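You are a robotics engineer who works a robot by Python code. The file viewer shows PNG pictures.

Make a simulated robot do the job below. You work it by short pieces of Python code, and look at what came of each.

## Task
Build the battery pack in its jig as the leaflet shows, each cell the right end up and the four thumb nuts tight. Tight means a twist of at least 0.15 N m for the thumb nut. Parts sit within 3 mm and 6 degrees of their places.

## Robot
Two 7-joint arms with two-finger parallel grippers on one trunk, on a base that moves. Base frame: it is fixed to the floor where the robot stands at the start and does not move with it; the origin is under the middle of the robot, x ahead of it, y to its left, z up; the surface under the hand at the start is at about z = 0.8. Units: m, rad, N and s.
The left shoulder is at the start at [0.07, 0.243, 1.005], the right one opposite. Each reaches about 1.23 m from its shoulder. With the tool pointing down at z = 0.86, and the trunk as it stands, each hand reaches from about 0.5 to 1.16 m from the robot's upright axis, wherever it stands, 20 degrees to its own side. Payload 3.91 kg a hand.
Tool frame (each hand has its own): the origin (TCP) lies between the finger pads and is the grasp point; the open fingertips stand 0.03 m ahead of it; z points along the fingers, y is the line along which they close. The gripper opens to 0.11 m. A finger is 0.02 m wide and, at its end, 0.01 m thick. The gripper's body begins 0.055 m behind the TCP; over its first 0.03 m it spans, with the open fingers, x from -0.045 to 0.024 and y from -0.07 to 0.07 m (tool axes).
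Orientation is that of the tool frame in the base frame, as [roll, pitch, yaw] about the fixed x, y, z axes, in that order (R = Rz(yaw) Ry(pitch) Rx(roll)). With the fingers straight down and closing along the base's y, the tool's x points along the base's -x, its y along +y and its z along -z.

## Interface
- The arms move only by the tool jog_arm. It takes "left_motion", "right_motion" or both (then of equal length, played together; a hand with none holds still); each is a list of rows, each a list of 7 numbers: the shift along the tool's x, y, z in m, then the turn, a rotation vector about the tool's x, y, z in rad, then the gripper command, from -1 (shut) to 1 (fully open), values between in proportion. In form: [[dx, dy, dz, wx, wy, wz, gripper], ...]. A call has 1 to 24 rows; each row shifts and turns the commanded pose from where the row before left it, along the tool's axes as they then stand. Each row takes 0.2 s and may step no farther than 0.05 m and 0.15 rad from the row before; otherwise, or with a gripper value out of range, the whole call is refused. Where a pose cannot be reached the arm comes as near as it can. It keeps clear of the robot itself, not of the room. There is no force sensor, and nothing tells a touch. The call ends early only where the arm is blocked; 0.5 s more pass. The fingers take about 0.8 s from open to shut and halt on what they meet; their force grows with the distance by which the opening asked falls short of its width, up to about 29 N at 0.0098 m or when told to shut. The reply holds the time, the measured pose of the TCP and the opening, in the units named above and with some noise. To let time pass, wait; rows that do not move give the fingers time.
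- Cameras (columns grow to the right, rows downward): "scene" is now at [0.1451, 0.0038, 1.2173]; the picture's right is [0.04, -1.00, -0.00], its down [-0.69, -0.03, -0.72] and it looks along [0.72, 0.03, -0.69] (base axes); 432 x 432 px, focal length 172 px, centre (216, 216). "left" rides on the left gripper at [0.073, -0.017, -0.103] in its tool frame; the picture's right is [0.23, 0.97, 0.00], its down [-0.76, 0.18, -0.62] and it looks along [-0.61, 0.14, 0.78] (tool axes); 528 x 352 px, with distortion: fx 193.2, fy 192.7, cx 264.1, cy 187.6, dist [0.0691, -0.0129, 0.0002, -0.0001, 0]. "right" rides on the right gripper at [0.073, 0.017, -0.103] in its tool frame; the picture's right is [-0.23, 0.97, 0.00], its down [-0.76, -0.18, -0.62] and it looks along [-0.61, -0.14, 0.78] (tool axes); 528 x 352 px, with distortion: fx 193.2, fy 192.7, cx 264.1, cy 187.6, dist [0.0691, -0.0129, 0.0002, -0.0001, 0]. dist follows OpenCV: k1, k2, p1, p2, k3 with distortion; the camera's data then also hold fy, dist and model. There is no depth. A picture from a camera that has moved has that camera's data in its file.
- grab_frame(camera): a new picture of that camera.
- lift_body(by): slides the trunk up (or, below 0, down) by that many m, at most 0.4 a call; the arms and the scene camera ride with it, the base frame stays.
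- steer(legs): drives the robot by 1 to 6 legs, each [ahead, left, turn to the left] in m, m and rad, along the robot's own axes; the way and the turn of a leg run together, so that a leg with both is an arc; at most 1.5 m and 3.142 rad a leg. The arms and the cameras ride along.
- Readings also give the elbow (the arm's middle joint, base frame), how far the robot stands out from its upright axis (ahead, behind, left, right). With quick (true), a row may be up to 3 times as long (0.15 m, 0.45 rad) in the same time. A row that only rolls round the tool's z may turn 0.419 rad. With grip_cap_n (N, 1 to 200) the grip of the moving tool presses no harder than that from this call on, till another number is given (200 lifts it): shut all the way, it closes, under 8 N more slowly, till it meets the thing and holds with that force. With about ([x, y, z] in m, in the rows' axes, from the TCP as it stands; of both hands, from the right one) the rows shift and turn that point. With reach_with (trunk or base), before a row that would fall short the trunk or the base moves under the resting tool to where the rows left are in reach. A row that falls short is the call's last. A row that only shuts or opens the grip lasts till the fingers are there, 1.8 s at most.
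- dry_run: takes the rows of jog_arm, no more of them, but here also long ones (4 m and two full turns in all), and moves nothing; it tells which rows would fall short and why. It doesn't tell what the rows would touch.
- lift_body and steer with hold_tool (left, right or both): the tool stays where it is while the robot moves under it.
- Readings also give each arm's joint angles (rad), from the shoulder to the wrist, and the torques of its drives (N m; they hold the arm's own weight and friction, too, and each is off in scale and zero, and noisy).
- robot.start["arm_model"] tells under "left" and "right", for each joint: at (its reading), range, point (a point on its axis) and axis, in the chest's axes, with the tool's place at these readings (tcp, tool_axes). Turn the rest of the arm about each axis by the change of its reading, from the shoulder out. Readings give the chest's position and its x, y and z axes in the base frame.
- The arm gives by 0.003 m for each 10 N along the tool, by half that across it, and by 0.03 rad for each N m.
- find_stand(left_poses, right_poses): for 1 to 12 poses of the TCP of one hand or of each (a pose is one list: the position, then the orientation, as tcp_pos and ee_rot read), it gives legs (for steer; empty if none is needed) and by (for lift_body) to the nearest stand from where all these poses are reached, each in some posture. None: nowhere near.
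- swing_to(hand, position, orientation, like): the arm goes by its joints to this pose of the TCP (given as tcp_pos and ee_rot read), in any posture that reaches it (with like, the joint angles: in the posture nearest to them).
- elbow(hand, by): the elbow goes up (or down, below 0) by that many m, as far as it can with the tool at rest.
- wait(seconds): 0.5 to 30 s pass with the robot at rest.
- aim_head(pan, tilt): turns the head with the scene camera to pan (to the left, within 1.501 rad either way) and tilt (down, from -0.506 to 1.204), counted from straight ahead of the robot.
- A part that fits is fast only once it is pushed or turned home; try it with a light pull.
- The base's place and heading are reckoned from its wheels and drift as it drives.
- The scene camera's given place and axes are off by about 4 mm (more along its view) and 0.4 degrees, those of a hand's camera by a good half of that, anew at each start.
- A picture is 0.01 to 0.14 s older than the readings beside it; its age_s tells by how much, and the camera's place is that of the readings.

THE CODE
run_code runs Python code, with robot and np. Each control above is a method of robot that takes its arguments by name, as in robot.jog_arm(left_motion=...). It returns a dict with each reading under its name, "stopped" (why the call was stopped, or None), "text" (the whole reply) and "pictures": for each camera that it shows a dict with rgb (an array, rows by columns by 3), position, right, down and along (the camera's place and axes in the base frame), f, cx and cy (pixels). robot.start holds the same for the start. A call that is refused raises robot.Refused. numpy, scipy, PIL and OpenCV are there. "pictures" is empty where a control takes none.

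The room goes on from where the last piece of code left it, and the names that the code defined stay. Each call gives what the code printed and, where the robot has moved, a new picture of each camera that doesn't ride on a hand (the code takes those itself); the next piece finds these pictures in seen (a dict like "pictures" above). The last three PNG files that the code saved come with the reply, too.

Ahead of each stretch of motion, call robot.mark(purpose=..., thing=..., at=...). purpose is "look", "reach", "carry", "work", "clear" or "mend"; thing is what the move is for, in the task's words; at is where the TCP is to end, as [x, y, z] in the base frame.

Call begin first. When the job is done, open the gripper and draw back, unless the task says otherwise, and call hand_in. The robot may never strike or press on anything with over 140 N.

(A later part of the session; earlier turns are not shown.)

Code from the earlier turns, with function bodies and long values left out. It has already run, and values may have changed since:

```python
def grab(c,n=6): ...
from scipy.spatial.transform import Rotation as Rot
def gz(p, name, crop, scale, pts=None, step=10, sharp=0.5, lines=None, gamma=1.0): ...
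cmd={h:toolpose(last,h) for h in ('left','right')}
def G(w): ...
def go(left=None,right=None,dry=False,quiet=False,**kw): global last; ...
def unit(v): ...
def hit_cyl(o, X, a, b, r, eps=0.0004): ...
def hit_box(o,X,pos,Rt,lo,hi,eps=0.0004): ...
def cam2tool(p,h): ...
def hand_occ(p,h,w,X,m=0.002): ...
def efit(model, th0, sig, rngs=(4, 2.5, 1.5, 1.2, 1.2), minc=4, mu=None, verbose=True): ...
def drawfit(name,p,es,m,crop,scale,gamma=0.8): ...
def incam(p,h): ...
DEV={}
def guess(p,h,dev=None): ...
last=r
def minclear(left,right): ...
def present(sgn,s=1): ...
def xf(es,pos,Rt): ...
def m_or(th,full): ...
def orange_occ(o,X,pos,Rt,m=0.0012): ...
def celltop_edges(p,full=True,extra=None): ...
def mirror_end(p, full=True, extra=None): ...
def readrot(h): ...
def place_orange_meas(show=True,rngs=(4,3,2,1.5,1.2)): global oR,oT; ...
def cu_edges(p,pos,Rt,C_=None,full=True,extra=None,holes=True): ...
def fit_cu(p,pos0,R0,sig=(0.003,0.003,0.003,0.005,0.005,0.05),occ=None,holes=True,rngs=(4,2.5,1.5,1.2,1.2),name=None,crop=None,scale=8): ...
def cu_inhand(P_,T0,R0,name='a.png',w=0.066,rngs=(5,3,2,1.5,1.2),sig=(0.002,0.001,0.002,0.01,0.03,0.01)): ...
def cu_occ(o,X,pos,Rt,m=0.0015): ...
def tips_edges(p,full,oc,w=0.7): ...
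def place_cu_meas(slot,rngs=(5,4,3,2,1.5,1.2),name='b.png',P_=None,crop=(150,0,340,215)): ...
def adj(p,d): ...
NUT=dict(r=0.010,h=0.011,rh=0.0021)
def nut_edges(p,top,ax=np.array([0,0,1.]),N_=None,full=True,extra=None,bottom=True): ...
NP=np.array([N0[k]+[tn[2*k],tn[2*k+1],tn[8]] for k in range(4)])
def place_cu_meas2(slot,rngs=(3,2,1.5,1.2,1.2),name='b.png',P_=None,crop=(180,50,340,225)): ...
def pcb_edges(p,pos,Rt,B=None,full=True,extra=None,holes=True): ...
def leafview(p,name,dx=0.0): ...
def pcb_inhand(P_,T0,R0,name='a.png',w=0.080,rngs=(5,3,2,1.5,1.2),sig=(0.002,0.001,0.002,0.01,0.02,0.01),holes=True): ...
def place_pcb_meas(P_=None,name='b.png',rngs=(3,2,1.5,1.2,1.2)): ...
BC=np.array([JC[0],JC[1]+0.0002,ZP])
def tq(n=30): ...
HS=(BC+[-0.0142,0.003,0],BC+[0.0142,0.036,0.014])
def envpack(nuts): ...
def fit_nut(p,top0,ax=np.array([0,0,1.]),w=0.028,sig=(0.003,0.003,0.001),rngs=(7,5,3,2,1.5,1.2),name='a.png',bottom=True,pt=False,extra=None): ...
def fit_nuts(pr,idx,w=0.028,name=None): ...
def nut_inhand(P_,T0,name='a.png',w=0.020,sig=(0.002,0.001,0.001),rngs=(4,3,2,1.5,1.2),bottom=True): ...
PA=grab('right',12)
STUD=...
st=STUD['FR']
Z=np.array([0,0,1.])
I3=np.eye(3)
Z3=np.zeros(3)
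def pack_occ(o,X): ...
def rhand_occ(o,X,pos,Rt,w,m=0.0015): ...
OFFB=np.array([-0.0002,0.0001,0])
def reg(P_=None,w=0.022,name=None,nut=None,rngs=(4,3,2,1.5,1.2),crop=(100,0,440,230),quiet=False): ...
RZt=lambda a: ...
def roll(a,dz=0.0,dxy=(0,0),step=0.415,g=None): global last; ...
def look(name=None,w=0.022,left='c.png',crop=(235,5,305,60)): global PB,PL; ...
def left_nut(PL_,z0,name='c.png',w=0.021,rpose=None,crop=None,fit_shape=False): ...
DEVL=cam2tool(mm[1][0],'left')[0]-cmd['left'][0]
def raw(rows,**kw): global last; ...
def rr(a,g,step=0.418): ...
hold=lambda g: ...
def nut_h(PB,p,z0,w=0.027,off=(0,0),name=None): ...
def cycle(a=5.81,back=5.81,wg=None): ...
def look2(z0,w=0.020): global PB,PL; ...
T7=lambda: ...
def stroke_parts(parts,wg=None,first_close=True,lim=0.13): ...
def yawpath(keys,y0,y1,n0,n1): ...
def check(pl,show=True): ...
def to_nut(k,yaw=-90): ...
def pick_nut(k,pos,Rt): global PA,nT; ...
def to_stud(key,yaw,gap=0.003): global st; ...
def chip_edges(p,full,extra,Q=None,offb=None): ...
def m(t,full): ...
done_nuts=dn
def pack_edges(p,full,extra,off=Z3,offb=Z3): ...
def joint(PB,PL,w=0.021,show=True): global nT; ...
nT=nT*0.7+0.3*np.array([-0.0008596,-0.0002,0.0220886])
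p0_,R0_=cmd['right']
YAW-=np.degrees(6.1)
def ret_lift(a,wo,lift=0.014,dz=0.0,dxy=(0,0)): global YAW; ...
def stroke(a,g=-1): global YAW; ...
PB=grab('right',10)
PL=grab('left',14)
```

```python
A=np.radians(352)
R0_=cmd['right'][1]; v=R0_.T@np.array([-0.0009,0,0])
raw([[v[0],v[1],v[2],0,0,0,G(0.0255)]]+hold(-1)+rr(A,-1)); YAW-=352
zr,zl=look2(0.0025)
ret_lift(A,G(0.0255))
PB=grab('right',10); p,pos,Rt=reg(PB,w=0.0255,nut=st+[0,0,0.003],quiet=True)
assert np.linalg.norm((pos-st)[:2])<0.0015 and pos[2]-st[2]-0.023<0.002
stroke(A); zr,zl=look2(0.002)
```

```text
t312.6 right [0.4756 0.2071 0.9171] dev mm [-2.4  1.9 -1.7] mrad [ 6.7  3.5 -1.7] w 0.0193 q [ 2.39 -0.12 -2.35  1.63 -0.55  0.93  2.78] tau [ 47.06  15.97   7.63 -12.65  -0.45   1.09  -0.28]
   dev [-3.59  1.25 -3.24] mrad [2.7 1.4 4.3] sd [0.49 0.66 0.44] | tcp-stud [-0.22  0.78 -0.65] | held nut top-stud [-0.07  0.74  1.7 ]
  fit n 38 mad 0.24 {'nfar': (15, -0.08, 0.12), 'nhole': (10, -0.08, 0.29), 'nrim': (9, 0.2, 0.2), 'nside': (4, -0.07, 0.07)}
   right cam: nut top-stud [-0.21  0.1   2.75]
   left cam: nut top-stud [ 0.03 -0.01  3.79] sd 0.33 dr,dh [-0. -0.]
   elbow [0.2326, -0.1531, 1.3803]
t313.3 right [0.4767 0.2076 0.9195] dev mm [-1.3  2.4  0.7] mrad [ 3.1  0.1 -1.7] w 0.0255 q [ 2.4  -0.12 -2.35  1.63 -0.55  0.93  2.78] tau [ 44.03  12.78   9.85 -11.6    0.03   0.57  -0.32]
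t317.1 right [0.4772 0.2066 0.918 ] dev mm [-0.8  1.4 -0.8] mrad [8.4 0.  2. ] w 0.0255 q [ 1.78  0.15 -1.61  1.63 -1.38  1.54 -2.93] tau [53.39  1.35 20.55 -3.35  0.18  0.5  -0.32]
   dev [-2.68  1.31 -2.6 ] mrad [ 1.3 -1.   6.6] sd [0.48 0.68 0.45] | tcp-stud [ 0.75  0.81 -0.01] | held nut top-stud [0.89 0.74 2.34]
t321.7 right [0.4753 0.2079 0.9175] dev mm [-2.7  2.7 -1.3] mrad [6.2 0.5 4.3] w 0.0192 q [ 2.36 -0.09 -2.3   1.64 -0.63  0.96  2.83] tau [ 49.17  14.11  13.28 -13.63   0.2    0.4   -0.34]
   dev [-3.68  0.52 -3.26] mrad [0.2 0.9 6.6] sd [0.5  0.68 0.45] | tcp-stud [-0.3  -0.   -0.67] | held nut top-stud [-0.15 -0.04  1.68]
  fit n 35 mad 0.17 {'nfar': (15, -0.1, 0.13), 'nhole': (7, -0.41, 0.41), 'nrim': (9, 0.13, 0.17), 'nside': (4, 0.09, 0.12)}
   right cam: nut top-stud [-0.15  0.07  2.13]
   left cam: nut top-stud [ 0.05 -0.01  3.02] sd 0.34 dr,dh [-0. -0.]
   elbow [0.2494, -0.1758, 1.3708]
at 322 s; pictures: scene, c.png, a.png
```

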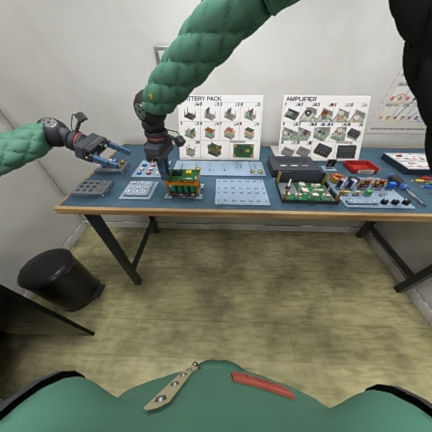

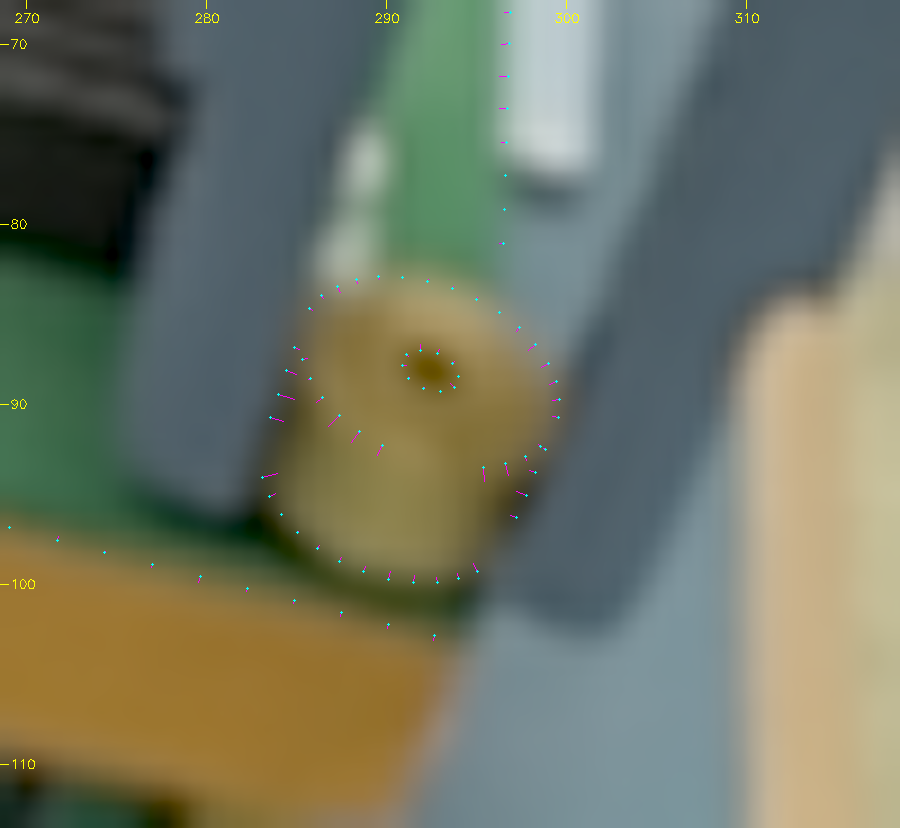

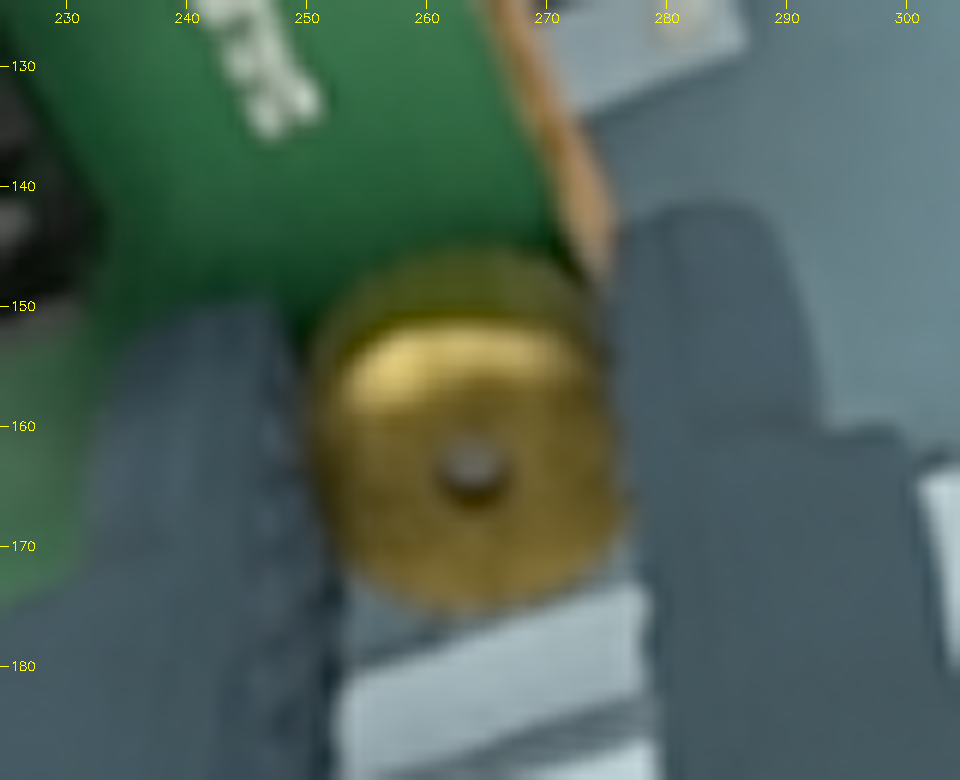

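```python
ret_lift(A,G(0.0255),dxy=(-0.0003,-0.0003),dz=0.0003)
PB=grab('right',10); p,pos,Rt=reg(PB,w=0.0255,nut=st+[0,0,0.002],quiet=True)
assert np.linalg.norm((pos-st)[:2])<0.0015 and pos[2]-st[2]-0.023<0.002
stroke(A); zr,zl=look2(0.0013)
```

```text
t323.3 right [0.4758 0.2071 0.9196] dev mm [-2.2  1.9  0.8] mrad [6.9 4.5 3.3] w 0.0254 q [ 2.36 -0.09 -2.3   1.63 -0.63  0.96  2.83] tau [ 44.62  11.3   10.5  -10.73   0.06   0.44  -0.27]
t327.2 right [0.4757 0.2063 0.9183] dev mm [-2.   1.4 -0.8] mrad [4.3 3.4 2. ] w 0.0254 q [ 1.76  0.16 -1.6   1.64 -1.39  1.56 -2.93] tau [53.72  1.8  21.31 -2.94  0.14  0.38 -0.27]
   dev [-3.11  0.05 -2.95] mrad [1.3 0.4 5. ] sd [0.46 0.69 0.44] | tcp-stud [-0.02 -0.76 -0.07] | held nut top-stud [ 0.12 -0.82  2.28]
t331.1 right [0.4753 0.2067 0.918 ] dev mm [-2.4  1.8 -1.1] mrad [ 4.9 -1.3  1.3] w 0.0198 q [ 2.32 -0.05 -2.25  1.64 -0.71  0.99  2.89] tau [ 47.8   14.46  10.61 -12.32  -0.34   0.86  -0.2 ]
   dev [-3.46  0.48 -3.55] mrad [ 1.4 -0.   5.6] sd [0.5  0.67 0.44] | tcp-stud [-0.36 -0.32 -0.66] | held nut top-stud [-0.21 -0.36  1.69]
  fit n 35 mad 0.26 {'nfar': (15, -0.1, 0.21), 'nhole': (6, -0.63, 0.63), 'nrim': (10, 0.17, 0.27), 'nside': (4, -0.04, 0.23)}
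   right cam: nut top-stud [-0.17  0.08  1.5 ]
   left cam: nut top-stud [ 0.05 -0.01  2.52] sd 0.35 dr,dh [-0. -0.]
   elbow [0.2626, -0.1884, 1.3593]
at 331 s; pictures: scene, c.png, a.png
```

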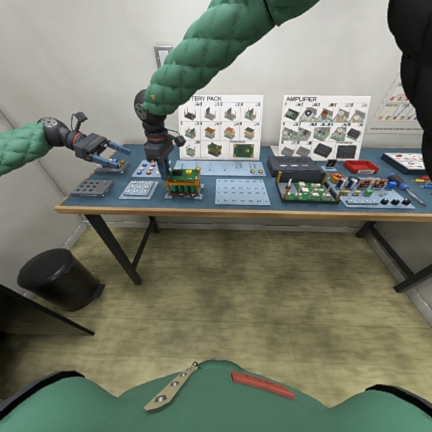

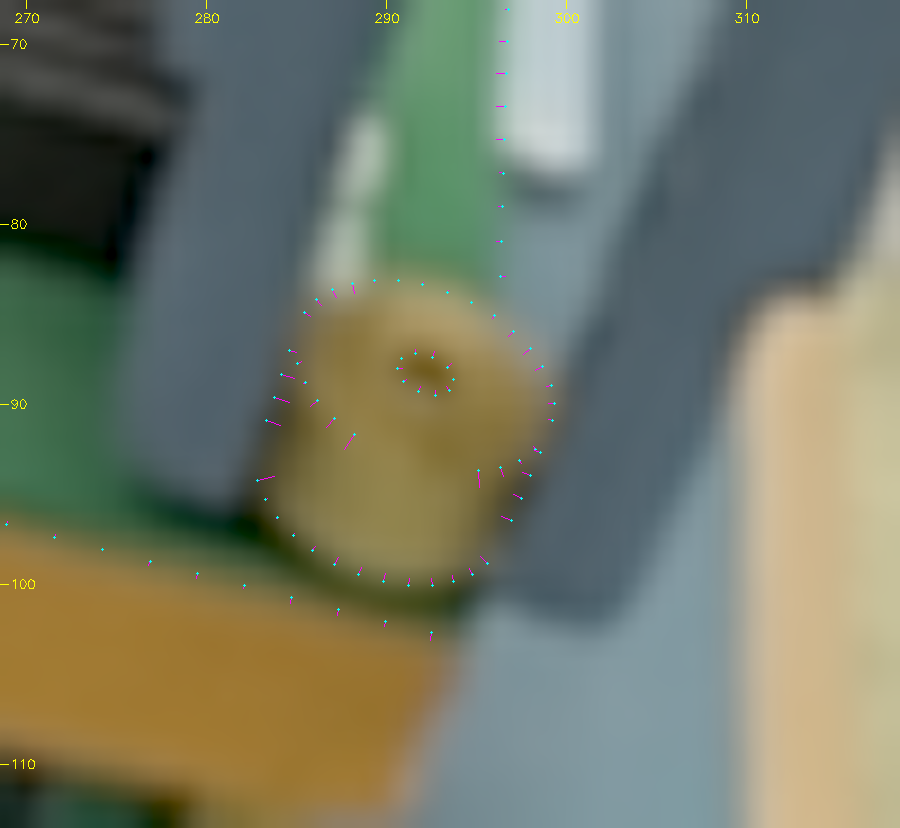

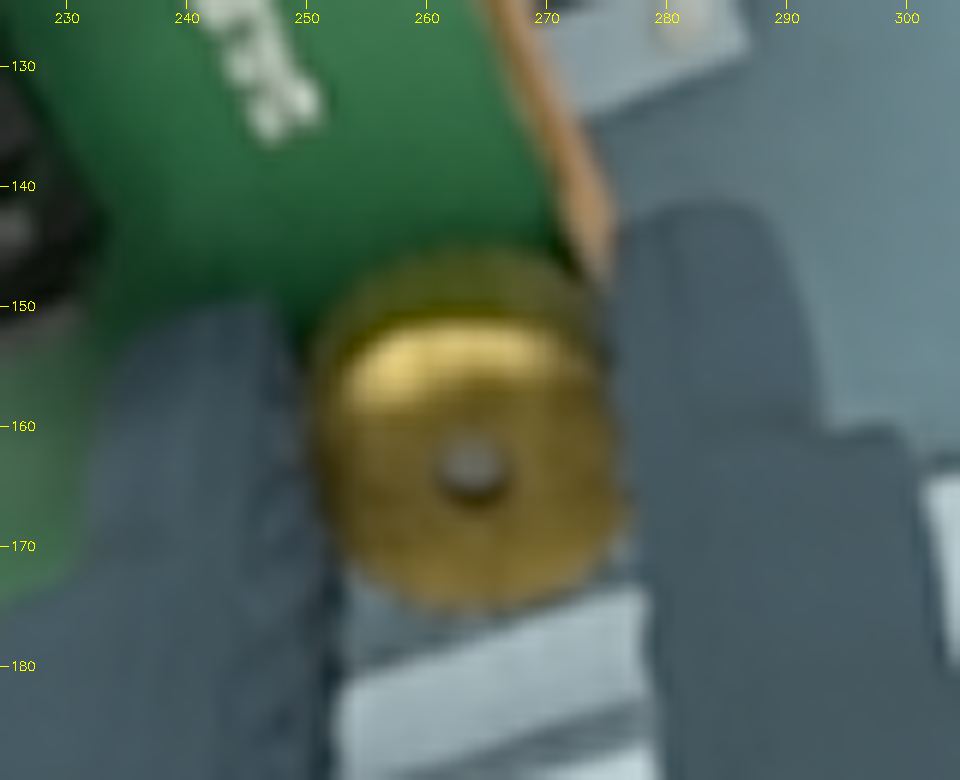

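```python
def snug(wo,back=0.86,steps=(0.16,0.22)):
    global YAW
    raw(hold(wo)+rr(-back,wo)); YAW+=np.degrees(back); out=[]
    for i,a in enumerate(steps):
        raw((hold(-1) if i==0 else [])+rr(a,-1,0.12)); YAW-=np.degrees(a); out.append((last['right_grip_width'],round(T7(),2)))
    print('snug',out); return out
snug(G(0.0255))
```

```text
t332.8 right [0.4763 0.2062 0.9198] dev mm [-1.4  1.3  0.7] mrad [2.7 1.5 8.3] w 0.0257 q [ 2.2   0.03 -2.1   1.63 -0.9   1.11  2.14] tau [48.73  8.1  15.79 -9.04  0.12  0.42 -0.25]
t334.0 right [0.4759 0.2063 0.9195] dev mm [-1.8  1.4  0.4] mrad [-0.4 -3.2  1.3] w 0.0196 q [ 2.22  0.01 -2.13  1.64 -0.87  1.09  2.29] tau [47.92  8.26 15.08 -9.7   0.18  0.32 -0.47]
t334.7 right [0.4758 0.2062 0.9194] dev mm [-1.9  1.3  0.3] mrad [2.7 1.5 1.3] w 0.0196 q [ 2.25 -0.   -2.17  1.63 -0.83  1.06  2.48] tau [46.46  8.47 13.1  -9.43  0.15  0.27 -0.31]
snug [(0.0196, -0.17), (0.0196, -0.01)]
at 335 s; pictures: scene
```

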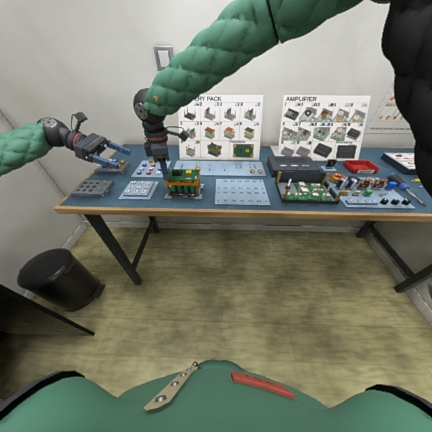

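```python
raw(rr(0.25,-1,0.13)); YAW-=np.degrees(0.25); print(T7())
if last['right_grip_width']<0.0203:
    raw(rr(0.2,-1,0.13)); YAW-=np.degrees(0.2); print(T7())
zr,zl=look2(0.0013)
```

```text
t335.4 right [0.4762 0.2065 0.9191] dev mm [-1.5  1.6 -0. ] mrad [1.8 2.7 5.3] w 0.0196 q [ 2.28 -0.03 -2.21  1.63 -0.77  1.03  2.69] tau [ 47.29   9.98  13.16 -10.53   0.19   0.29  -0.34]
-0.040000000000000036
t336.1 right [0.476  0.2065 0.9191] dev mm [-1.7  1.6 -0. ] mrad [2.5 3.3 3.3] w 0.0196 q [ 2.31 -0.05 -2.24  1.64 -0.72  1.01  2.86] tau [ 46.75  11.01  12.78 -10.86   0.27   0.43  -0.33]
-0.030000000000000027
   dev [-3.51  0.05 -1.97] mrad [-0.   0.4  9.4] sd [0.5  0.67 0.42] | tcp-stud [-0.41 -0.78  0.92] | held nut top-stud [-0.26 -0.81  3.27]
  fit n 35 mad 0.25 {'nfar': (15, -0.02, 0.21), 'nhole': (6, -0.6, 0.6), 'nrim': (10, 0.2, 0.26), 'nside': (4, -0.15, 0.17)}
   right cam: nut top-stud [-0.16  0.08  1.91]
   left cam: nut top-stud [ 0.06 -0.01  2.47] sd 0.35 dr,dh [-0. -0.]
   elbow [0.2669, -0.1917, 1.355]
at 336 s; pictures: scene, c.png, a.png
```

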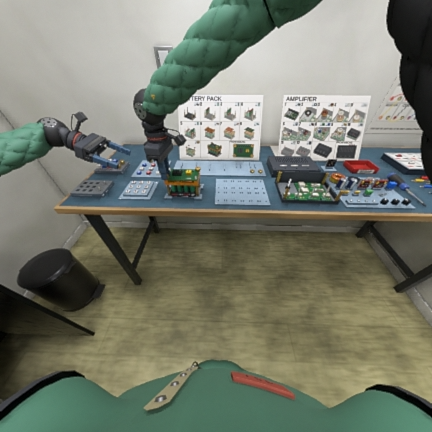

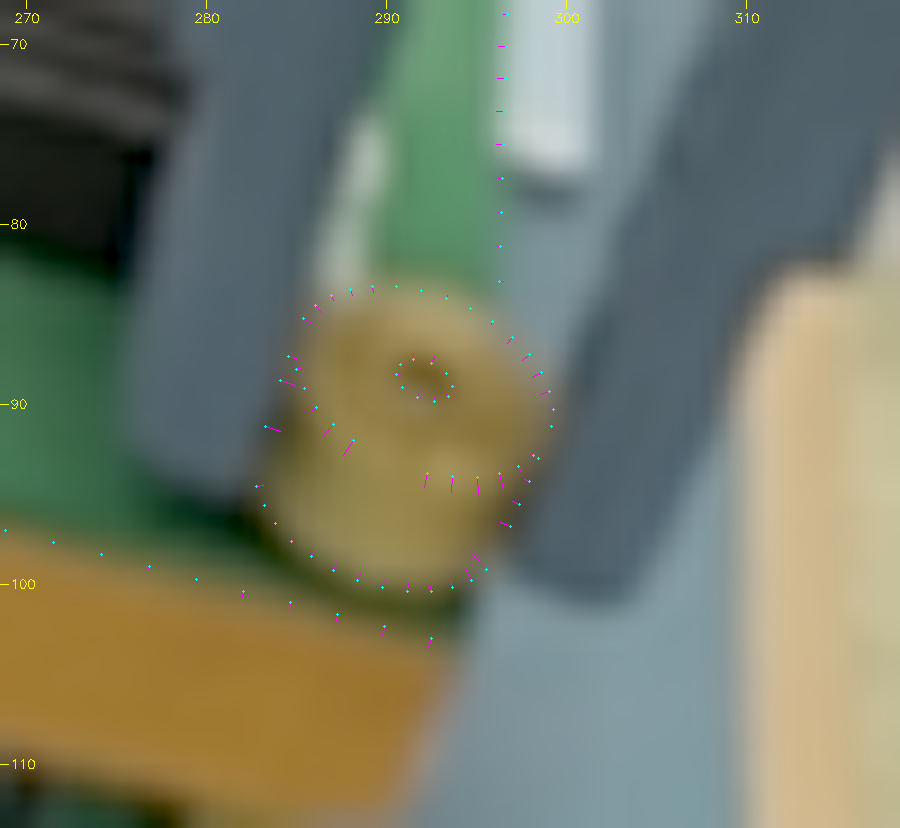

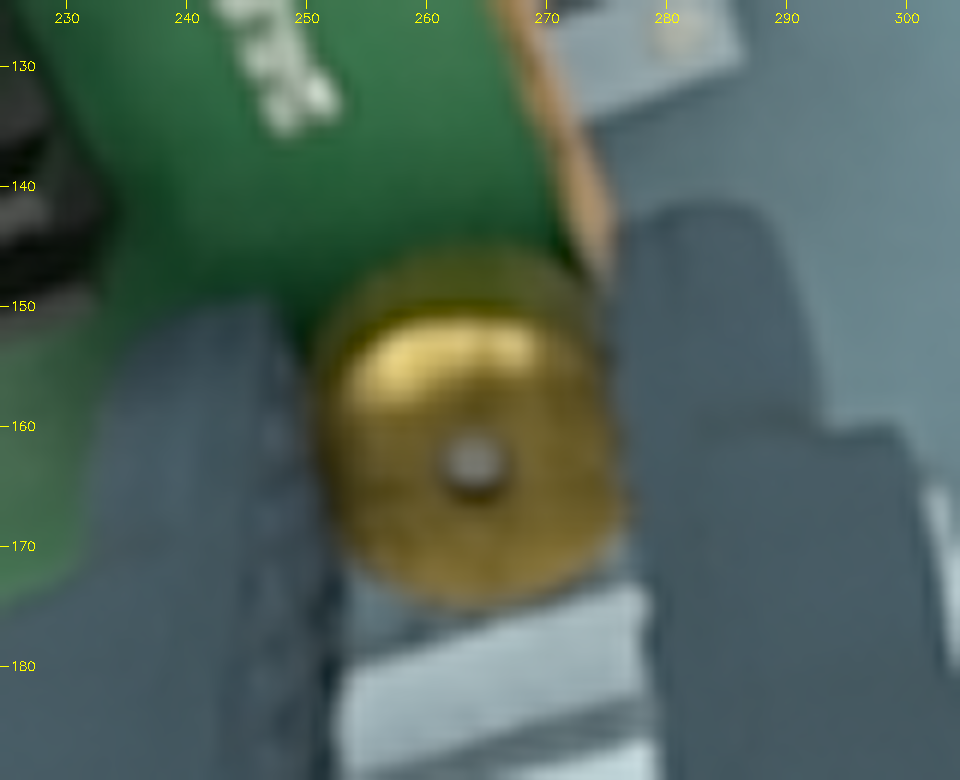

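```python
ret_lift(np.pi,G(0.0255),dxy=(0,0.0003))
out=[]
for i in range(7):
    raw((hold(-1) if i==0 else [])+rr(0.44,-1,0.22)); YAW-=np.degrees(0.44); out.append((last['right_grip_width'],round(T7(),2)))
    if sum(o[0]>0.0203 for o in out)>=1: break
print(out)
zr,zl=look2(0.0013)
```

```text
t336.9 right [0.4763 0.2065 0.919 ] dev mm [-1.4  1.6 -0.1] mrad [2.6 4.3 1.3] w 0.0256 q [ 2.31 -0.05 -2.24  1.63 -0.72  1.01  2.86] tau [ 45.88  10.25  12.48 -10.72   0.09   0.37  -0.33]
t339.3 right [0.4766 0.2069 0.9188] dev mm [-1.1  1.7 -0.3] mrad [0.5 3.6 1.7] w 0.0256 q [ 1.94  0.13 -1.8   1.63 -1.21  1.38 -0.01] tau [52.16  4.22 19.95 -5.18  0.17  0.39 -0.29]
t340.5 right [0.4746 0.2071 0.9187] dev mm [-3.1  1.9 -0.4] mrad [0.  5.5 6.7] w 0.0197 q [ 1.98  0.12 -1.85  1.63 -1.18  1.33  0.41] tau [50.55  3.77 18.53 -7.54 -0.45 -0.32 -0.36]
t341.3 right [0.4744 0.2076 0.9187] dev mm [-3.3  2.4 -0.4] mrad [-1.8  6.   1.7] w 0.0197 q [ 2.02  0.11 -1.9   1.63 -1.12  1.29  0.84] tau [51.34  5.52 17.78 -8.63 -0.49  0.15 -0.2 ]
t342.1 right [0.4746 0.207  0.9186] dev mm [-3.1  1.8 -0.5] mrad [5.5 1.6 3.7] w 0.0195 q [ 2.07  0.09 -1.95  1.64 -1.07  1.24  1.25] tau [51.64  8.34 15.96 -8.86 -0.6   0.88 -0.19]
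t342.9 right [0.4737 0.2086 0.9181] dev mm [-4.   3.4 -1. ] mrad [8.8 2.3 9.7] w 0.0195 q [ 2.11  0.07 -2.    1.64 -1.02  1.19  1.66] tau [49.23  8.52 13.56 -9.09 -0.33  0.99 -0.13]
t343.7 right [0.474  0.2089 0.918 ] dev mm [-3.7  3.7 -1.1] mrad [11.   0.5  7.7] w 0.0195 q [ 2.17  0.04 -2.08  1.64 -0.94  1.13  2.06] tau [49.74 10.86 12.93 -9.86 -0.47  1.15 -0.09]
t344.5 right [0.4769 0.2085 0.9185] dev mm [-0.8  3.3 -0.6] mrad [ 5.6 -0.7  8.7] w 0.0196 q [ 2.23  0.01 -2.14  1.64 -0.86  1.08  2.45] tau [48.56 11.73 11.96 -8.86  0.07  1.61 -0.07]
t345.4 right [0.4763 0.2066 0.9184] dev mm [-1.4  1.4 -0.7] mrad [ 1.8 -2.7  1.7] w 0.0208 q [ 2.29 -0.03 -2.22  1.64 -0.76  1.02  2.83] tau [ 48.4   10.81  12.51 -10.9   -0.02   0.46  -0.16]
[(0.0197, -0.06), (0.0197, 0.1), (0.0195, 0.11), (0.0195, 0.17), (0.0195, 0.21), (0.0196, 0.23), (0.0208, 0.14)]
   dev [-3.5  -0.28 -1.82] mrad [-2.3  0.  11.5] sd [0.59 0.69 0.46] | tcp-stud [-0.39 -0.86  1.07] | held nut top-stud [-0.24 -0.88  3.42]
  fit n 33 mad 0.23 {'nfar': (15, -0.01, 0.13), 'nhole': (5, -0.58, 0.58), 'nrim': (9, 0.04, 0.23), 'nside': (4, 0.49, 0.49)}
   right cam: nut top-stud [-0.08  0.04  1.91]
   left cam: nut top-stud [ 0.08 -0.01  2.27] sd 0.36 dr,dh [-0. -0.]
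   elbow [0.272, -0.2005, 1.3457]
at 345 s; pictures: scene, c.png, a.png
```

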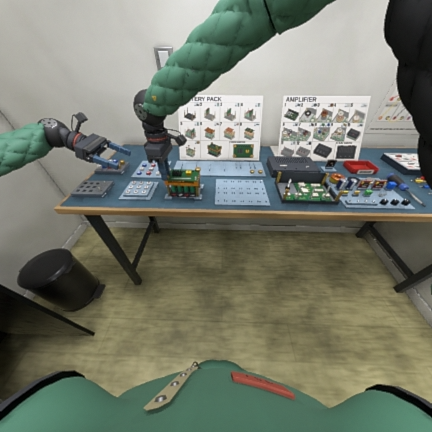

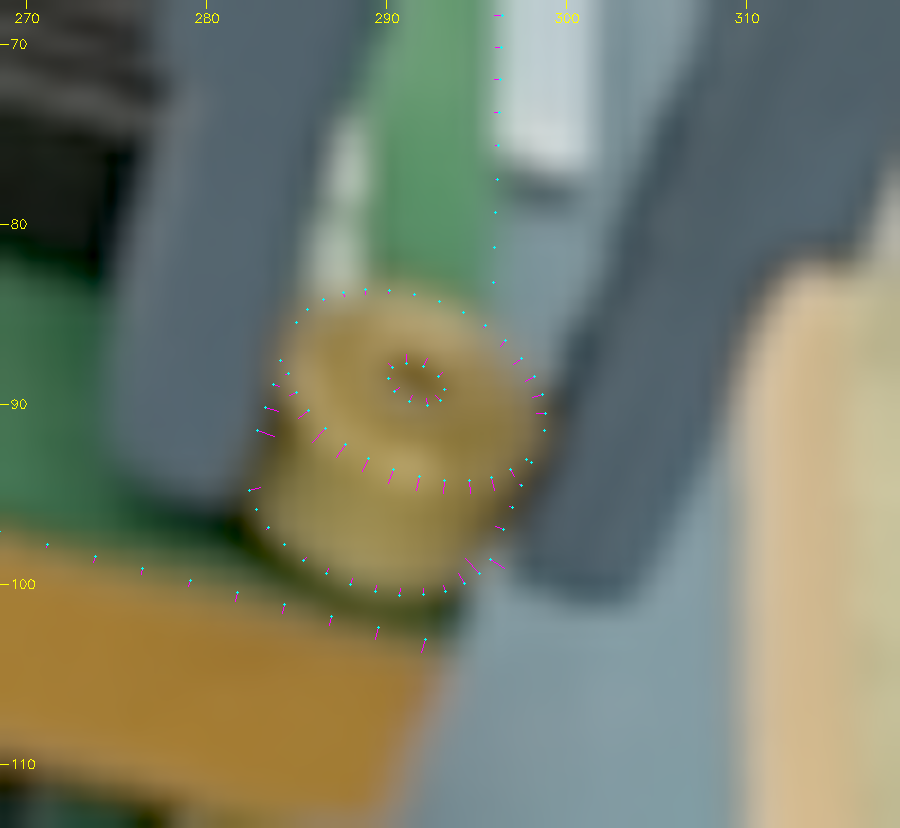

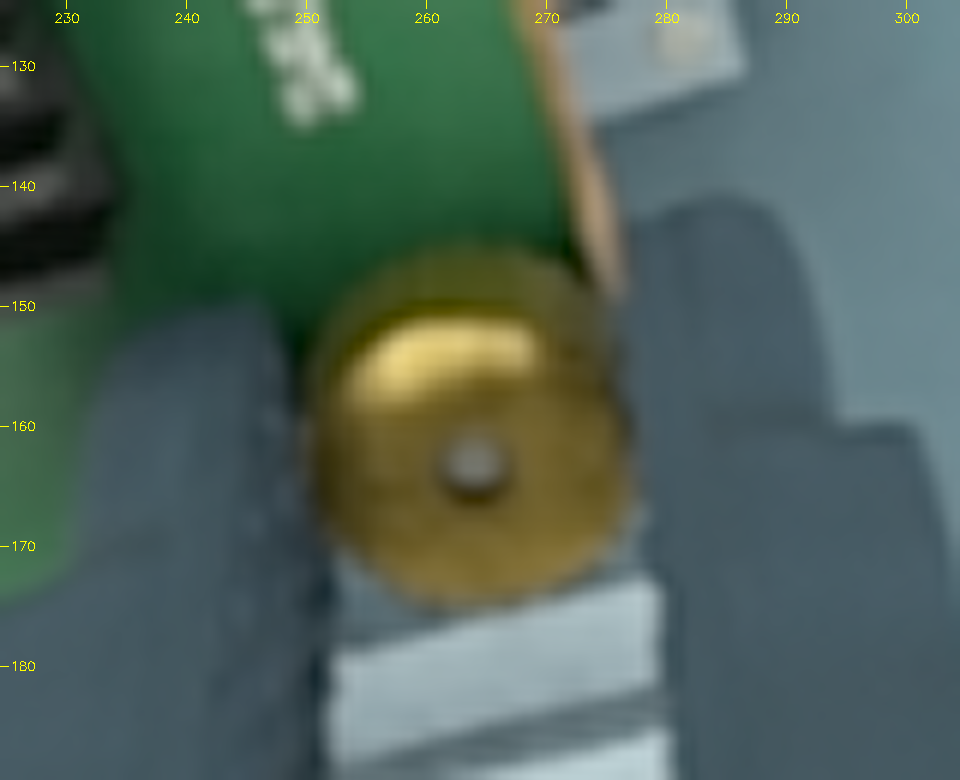

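```python
done_nuts.append(STUD['NL']+[0,0,0.001])
DEVN=np.array([-0.005,-0.0015,-0.0035])
envpack([NP[3]]+done_nuts)
print(YAW)
def to_nut(k,yaw=-90,wo=0.0255):
    gn=NP[k]+[0,0,0.0228]-DEVN; pre=gn+[0,0,0.011]; s0=cmd['right'][0]; u=unit((pre-s0)*[1,1,0]); D=np.linalg.norm((pre-s0)[:2]); n=int(np.ceil((D-0.03)/0.036))
    keys=[(2,s0+[0,0,0.026],G(wo)),(1,s0+u*0.012+[0,0,0.036],G(0.029)),(n,pre-u*0.012+[0,0,0.04],None),(3,pre,None)]
    return yawpath(keys,YAW,yaw,2,1),gn
pl,gn=to_nut(2); check(pl); print(np.round([x[0] for x in pl],3))
```

```text
-274.7521275149011
forearm 0.205 q [ 1.86  0.56 -1.94  1.51 -1.3   1.39 -0.69] elbow [ 0.32  -0.5    1.122] steps 0.042 0.275
 Lbody [234 234 234 234 234 234 234 234 234 234 234 234 234 234 234 234 234]
 Lfing [149 149 149 149 149 149 149 149 149 149 149 149 149 149 149 149 149]
 Rbody [ 87 102 112 110 106 102  99  93  89 101 125 122 109 100  88  73  64]
 Rfing [ 6 18 27 25 21 20 14 29 67 85 78 71 63 53 41 25 15]
   L-R [103 108 120 128 143 165 195 232 277 311 342 375 405 408 403 402 404]
[[ 0.478  0.205  0.93 ]
 [ 0.478  0.205  0.945]
 [ 0.483  0.195  0.955]
 [ 0.495  0.173  0.953]
 [ 0.51   0.145  0.95 ]
 [ 0.527  0.113  0.946]
 [ 0.545  0.078  0.941]
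 [ 0.565  0.041  0.935]
 [ 0.584  0.004  0.929]
 [ 0.603 -0.031  0.922]
 [ 0.621 -0.064  0.915]
 [ 0.636 -0.093  0.907]
 [ 0.648 -0.117  0.9  ]
 [ 0.657 -0.133  0.892]
 [ 0.66  -0.138  0.878]
 [ 0.662 -0.142  0.862]
 [ 0.663 -0.144  0.852]]
at 345 s; pictures: none, as the robot has not moved
```

```python
def pick_nut(k,pos,Rt):
    global nT,PA
    v=Rt.T@(NP[k]-pos)+[0.0004,0,-0.0008]; p0_,R0_=cmd['right']; assert np.abs(v[:2]).max()<0.004
    go(right=[(3,p0_+R0_@np.array([v[0]*0.7,v[1]*0.7,v[2]-0.0236]),None,None)],quiet=True)
    raw(hold(-1)); assert 0.018<last['right_grip_width']<0.0225
    PA=grab('right',12); T_=nut_inhand(PA,np.array([0,0,0.023]),name=None)
    o=incam(PA,'right')['position']; u=(T_-o)/(T_[2]-o[2]); nT=T_-u*0.001; print('   nT',nT*1000)
robot.mark(purpose='clear',thing='second thumb nut',at=(cmd['right'][0]+[0,0,0.03]).tolist())
raw(hold(G(0.0255)))
robot.mark(purpose='reach',thing='third thumb nut',at=gn.tolist())
go(right=pl,quick=True); YAW=-90; DEV['right']=DEVN.copy()
PN=grab('right',12); pr=guess(PN,'right'); pos,Rt=fit_nuts(pr,[2,3],name='a.png')
pick_nut(2,pos,Rt)
PL=grab('left',14); gz(PL,'c.png',(220,10,320,120),10)
DEVJ=np.array([-0.0028,0.0002,-0.0026])
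pl,hov=to_stud('FL',62,gap=0.002); tr=check(pl)
```

```text
t346.1 right [0.4764 0.2067 0.9188] dev mm [-1.3  1.5 -0.3] mrad [ 1.9 -0.8  1.7] w 0.0258 q [ 2.29 -0.03 -2.22  1.63 -0.76  1.02  2.83] tau [ 46.36   9.82  12.86 -10.28   0.13   0.46  -0.36]
t350.0 right [ 0.6619 -0.1426  0.8493] dev mm [-0.9  1.3 -2.7] mrad [6.  2.6 1.2] w 0.0288 q [ 1.87  0.55 -1.96  1.51 -1.3   1.36 -0.69] tau [55.91 -3.79 19.76 -4.3   0.08  0.34 -0.27]
  fit n 117 mad 0.16 {'nbot': (26, 0.13, 0.14), 'nfar': (34, 0.06, 0.14), 'nhole': (20, -0.03, 0.14), 'nrim': (21, 0.26, 0.27), 'nside': (16, 0.13, 0.25)}
   dev [-4.61 -1.41 -4.02] nut in tool [-0.07 -0.4  33.28] sd [0.66 0.57 0.76 3.55 3.91 4.16]
t352.0 right [ 0.6628 -0.1411  0.8419] dev mm [ 0.3  2.5 -1.2] mrad [6.  2.6 0.2] w 0.0209 q [ 1.86  0.55 -1.96  1.51 -1.31  1.35 -0.69] tau [56.49 -3.39 20.35 -4.53  0.17  0.49 -0.34]
  fit n 48 mad 0.18 {'nbot': (11, 0.01, 0.14), 'nfar': (15, -0.01, 0.13), 'nhole': (10, -0.2, 0.2), 'nrim': (9, -0.15, 0.22), 'nside': (3, 0.12, 0.25)}
   nut in tool [ 0.34 -0.05 22.92] sd [0.52 0.19 0.84 0.08]
   nT [ 0.9196  0.0892 21.9164]
forearm 0.208 q [ 1.81  0.12 -1.64  1.47 -1.33  1.55 -2.89] elbow [ 0.387 -0.271  1.121] steps 0.042 0.245
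 Lbody [234 234 234 234 234 234 234 234 234 234 234 234 234 234 234]
 Lfing [149 149 149 149 149 149 149 149 149 149 149 149 149 149 149]
 Rbody [ 63  73 105 136 149 138 120 106 104 103 105 106 107  97  87]
 Rfing [ 15  31  65  93  97 100  98  59  32  27  26  22  23  13   5]
   L-R [405 403 386 363 338 316 286 247 210 165 131 112 104  92  84]
at 352 s; pictures: scene, a.png, c.png
```

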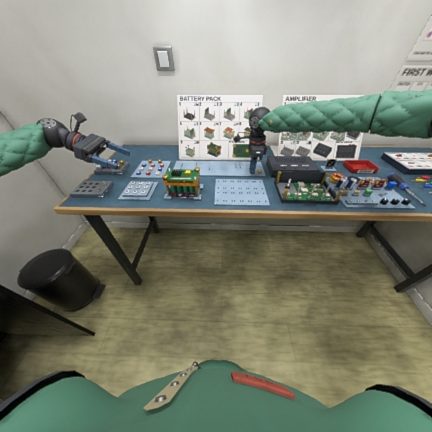

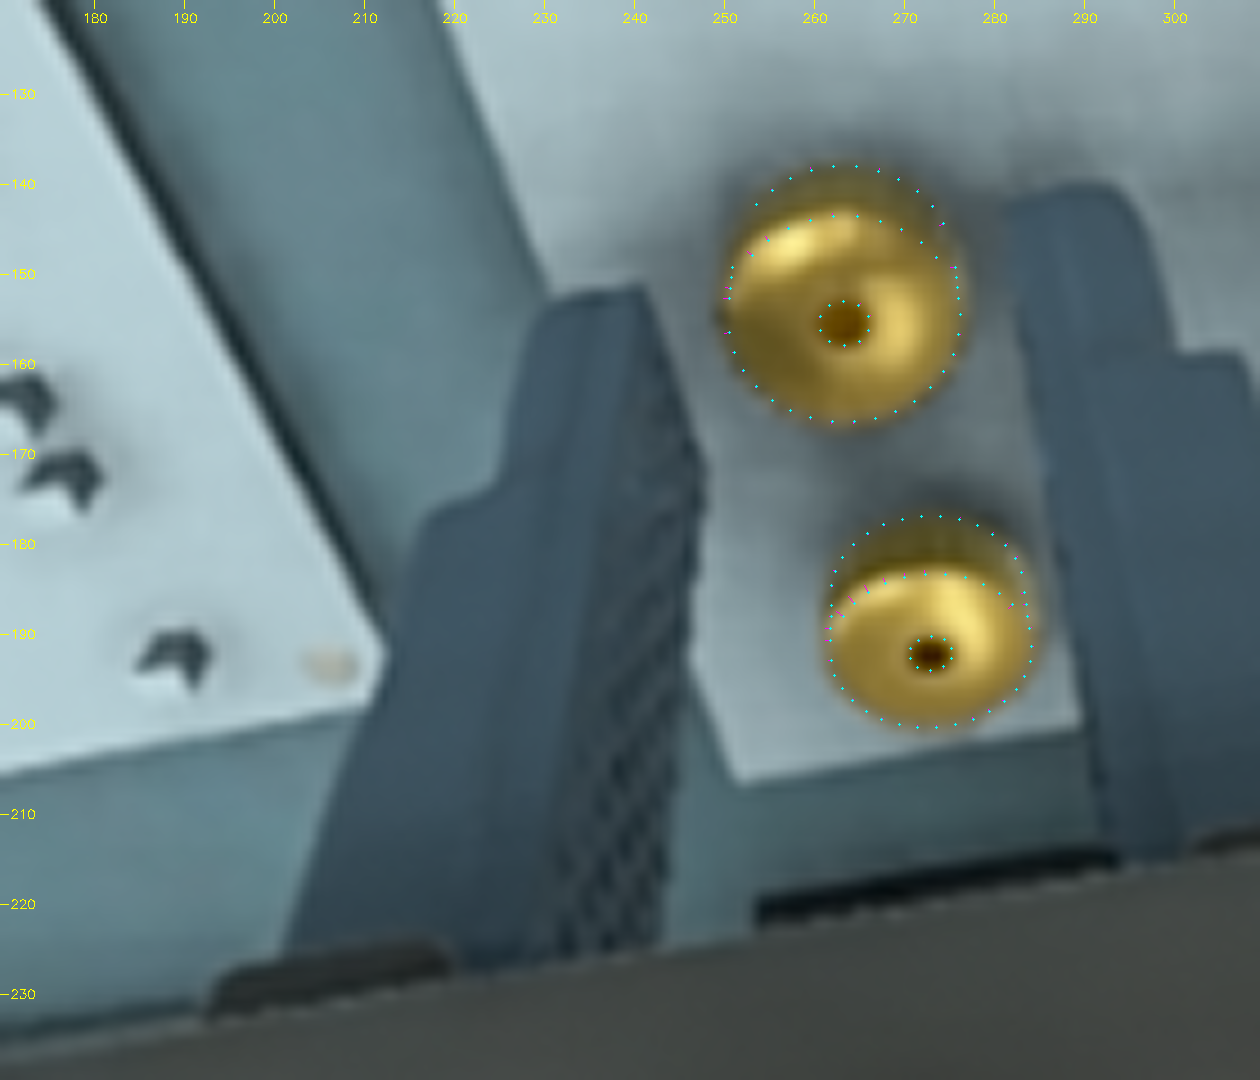

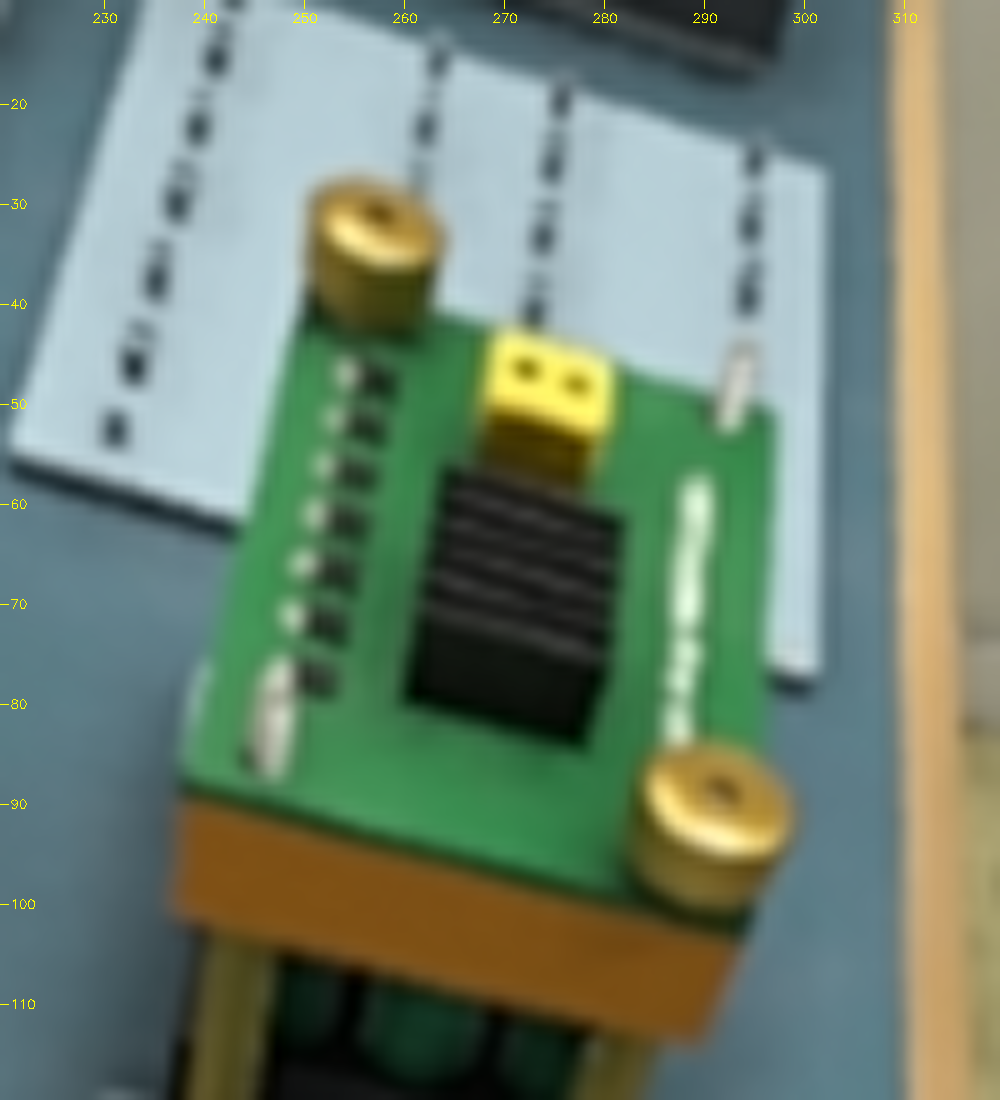

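```python
BRK=np.zeros(3)
def brk(es,b):
    Rb=Rot.from_rotvec([0,0,b[2]]).as_matrix()
    for e in es:
        if e.tag in('screw','bx','by'): e.X=(e.X-BC)@Rb.T+BC+[b[0],b[1],0]
    return es
def reg(P_=None,w=0.022,name=None,nut=None,rngs=(4,3,2,1.5,1.2),crop=(100,0,440,230),quiet=False):
    P_=P_ or grab('right',10); p0=guess(P_,'right')
    def m(t,full):
        p=adj(p0,t);pos,Rt=cam2tool(p,'right');o=p['position'];top=pos+Rt@nT if nut is None else nut
        return [(p,brk(pack_edges(p,full,lambda X:hand_occ(p,'right',w+0.002,X)|hit_cyl(o,X,top-Z*0.011,top+Z*0.001,0.012),offb=OFFB),t[6:]))]
    t,sd,M=efit(m,np.zeros(9),[0.003]*3+[0.004]*3+[0.0005,0.0005,0.006],rngs=rngs,verbose=not quiet)
    p,es=m(t,True)[0];pos,Rt=cam2tool(p,'right');DEV['right']=pos-cmd['right'][0]
    if name: drawfit(name,p,es,M[0],crop,4.5)
    print('   dev',np.round(DEV['right']*1000,2),'mrad',np.round(1000*Rot.from_matrix(Rt@cmd['right'][1].T).as_rotvec(),1),'brk',np.round(t[6:]*1000,1),'| tcp-stud',np.round((pos+Rt@[0,0,0.023]-st)*1000,2),'| held nut top-stud',np.round((pos+Rt@nT-st)*1000,2))
    return p,pos,Rt
def joint(PB,PL,w=0.021,show=True):
    global nT
    pR0=guess(PB,'right'); pL0=guess(PL,'left',DEVL)
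    def m(t,full):
        pr=adj(pR0,t[:6]);pl_=adj(pL0,t[6:12]);pos,Rt=cam2tool(pr,'right');top=pos+Rt@(nT+t[12:15]);N_=dict(NUT,r=NUT['r']+t[15],h=NUT['h']+t[16]);offb=OFFB+np.r_[t[17:19],0]
        ocn=lambda o:(lambda X:hit_cyl(o,X,top-Z*0.012,top,0.012))
        er=pack_edges(pr,full,lambda X:hand_occ(pr,'right',w+0.002,X)|ocn(pr['position'])(X),offb=offb)+nut_edges(pr,top,Z,N_,full,lambda X:hand_occ(pr,'right',w+0.002,X,0.001))
        oL=pl_['position']
        el=[e for e in pack_edges(pl_,full,lambda X:rhand_occ(oL,X,pos,Rt,w+0.001)|ocn(oL)(X)|hand_occ(pl_,'left',0.096,X),offb=offb) if e.tag!='stud']
        for e in nut_edges(pl_,top,Z,N_,full,lambda X:rhand_occ(oL,X,pos,Rt,w+0.003)|hit_box(oL,X,Z3,I3,HS[0],HS[1]+0.001)):
            if e.tag=='nbot': e.ch=np.broadcast_to(np.array([1.,0,-0.5]),e.ch.shape); e.w=0.3
            e.tag='L'+e.tag; el.append(e)
        return [(pr,brk(er,t[19:])),(pl_,brk(el,t[19:]))]
    t,sd,M=efit(m,np.zeros(22),[0.003]*3+[0.004]*3+[0.002]*3+[0.004]*3+[0.002,0.0005,0.002]+[0.0002,0.0005]+[0.0002]*2+[0.0005,0.0005,0.006],rngs=(3,3,2,1.5,1.2,1.2),minc=3,verbose=show)
    mm=m(t,True);pos,Rt=cam2tool(mm[0][0],'right');T_=nT+t[12:15];top=pos+Rt@T_;DEV['right']=pos-cmd['right'][0]
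    print('   joint: dev',np.round(DEV['right']*1000,2),'nT',np.round(T_*1000,2),'dr,dh',np.round(t[15:17]*1000,2),'top-stud',np.round((top-st)*1000,2),'brk',np.round(t[19:]*1000,1))
    if show: drawfit('c.png',mm[1][0],mm[1][1],M[1],(215,10,325,150),8)
    return top-st,T_
robot.mark(purpose='carry',thing='third thumb nut',at=(hov-[0,0,0.012]).tolist())
go(right=pl,quick=True); YAW=62; DEV['right']=DEVJ.copy()
PB=grab('right',12); p,pos,Rt=reg(PB,name='b.png')
PL=grab('left',14); e,T_=joint(PB,PL)
```

```text
t355.6 right [0.5367 0.2079 0.9315] dev mm [-1.2  1.6 -0.3] mrad [ 7.4 -1.   1.5] w 0.0209 q [ 1.8   0.13 -1.65  1.48 -1.35  1.53 -2.88] tau [54.4   1.79 20.15 -3.86  0.07  0.38 -0.33]
  fit n 101 mad 0.16 {'bx-1': (10, -0.34, 0.41), 'bx1': (21, 0.18, 0.19), 'by1': (7, 0.2, 0.2), 'chx': (21, -0.12, 0.3), 'chy': (42, 0.07, 0.11)}
   dev [-3.41  1.34 -2.24] mrad [-1.2  0.2  6.5] brk [0. 0. 0.] | tcp-stud [-0.1   1.88 13.27] | held nut top-stud [-0.61  1.11 14.36]
  fit n 274 mad 0.20 {'Lnbot': (10, -0.26, 0.29), 'Lnfar': (11, -0.1, 0.14), 'Lnhole': (10, -0.1, 0.23), 'Lnrim': (4, 0.26, 0.26), 'Lnside': (3, 0.61, 0.61), 'bx': (16, 0.08, 0.15), 'bx-1': (26, -0.11, 0.21), 'bx1': (23, 0.21, 0.25), 'by': (16, 0.26, 0.26), 'by-1': (4, -0.26, 0.26), 'by1': (27, 0.11, 0.24), 'chx': (21, -0.07, 0.3), 'chy': (42, 0.09, 0.11), 'nbot': (10, 0.1, 0.14), 'nfar': (16, -0.01, 0.1), 'nhole': (10, -0.08, 0.08), 'nrim': (11, 0.29, 0.29), 'nside': (4, -0.25, 0.37), 'screw': (10, 0.3, 0.3)}
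   joint: dev [-3.23  1.31 -2.24] nT [ 0.99  0.02 21.92] dr,dh [-0.06 -0.04] top-stud [-0.42  0.99 14.36] brk [-0.4  0.1  2.5]
at 356 s; pictures: scene, b.png, c.png
```

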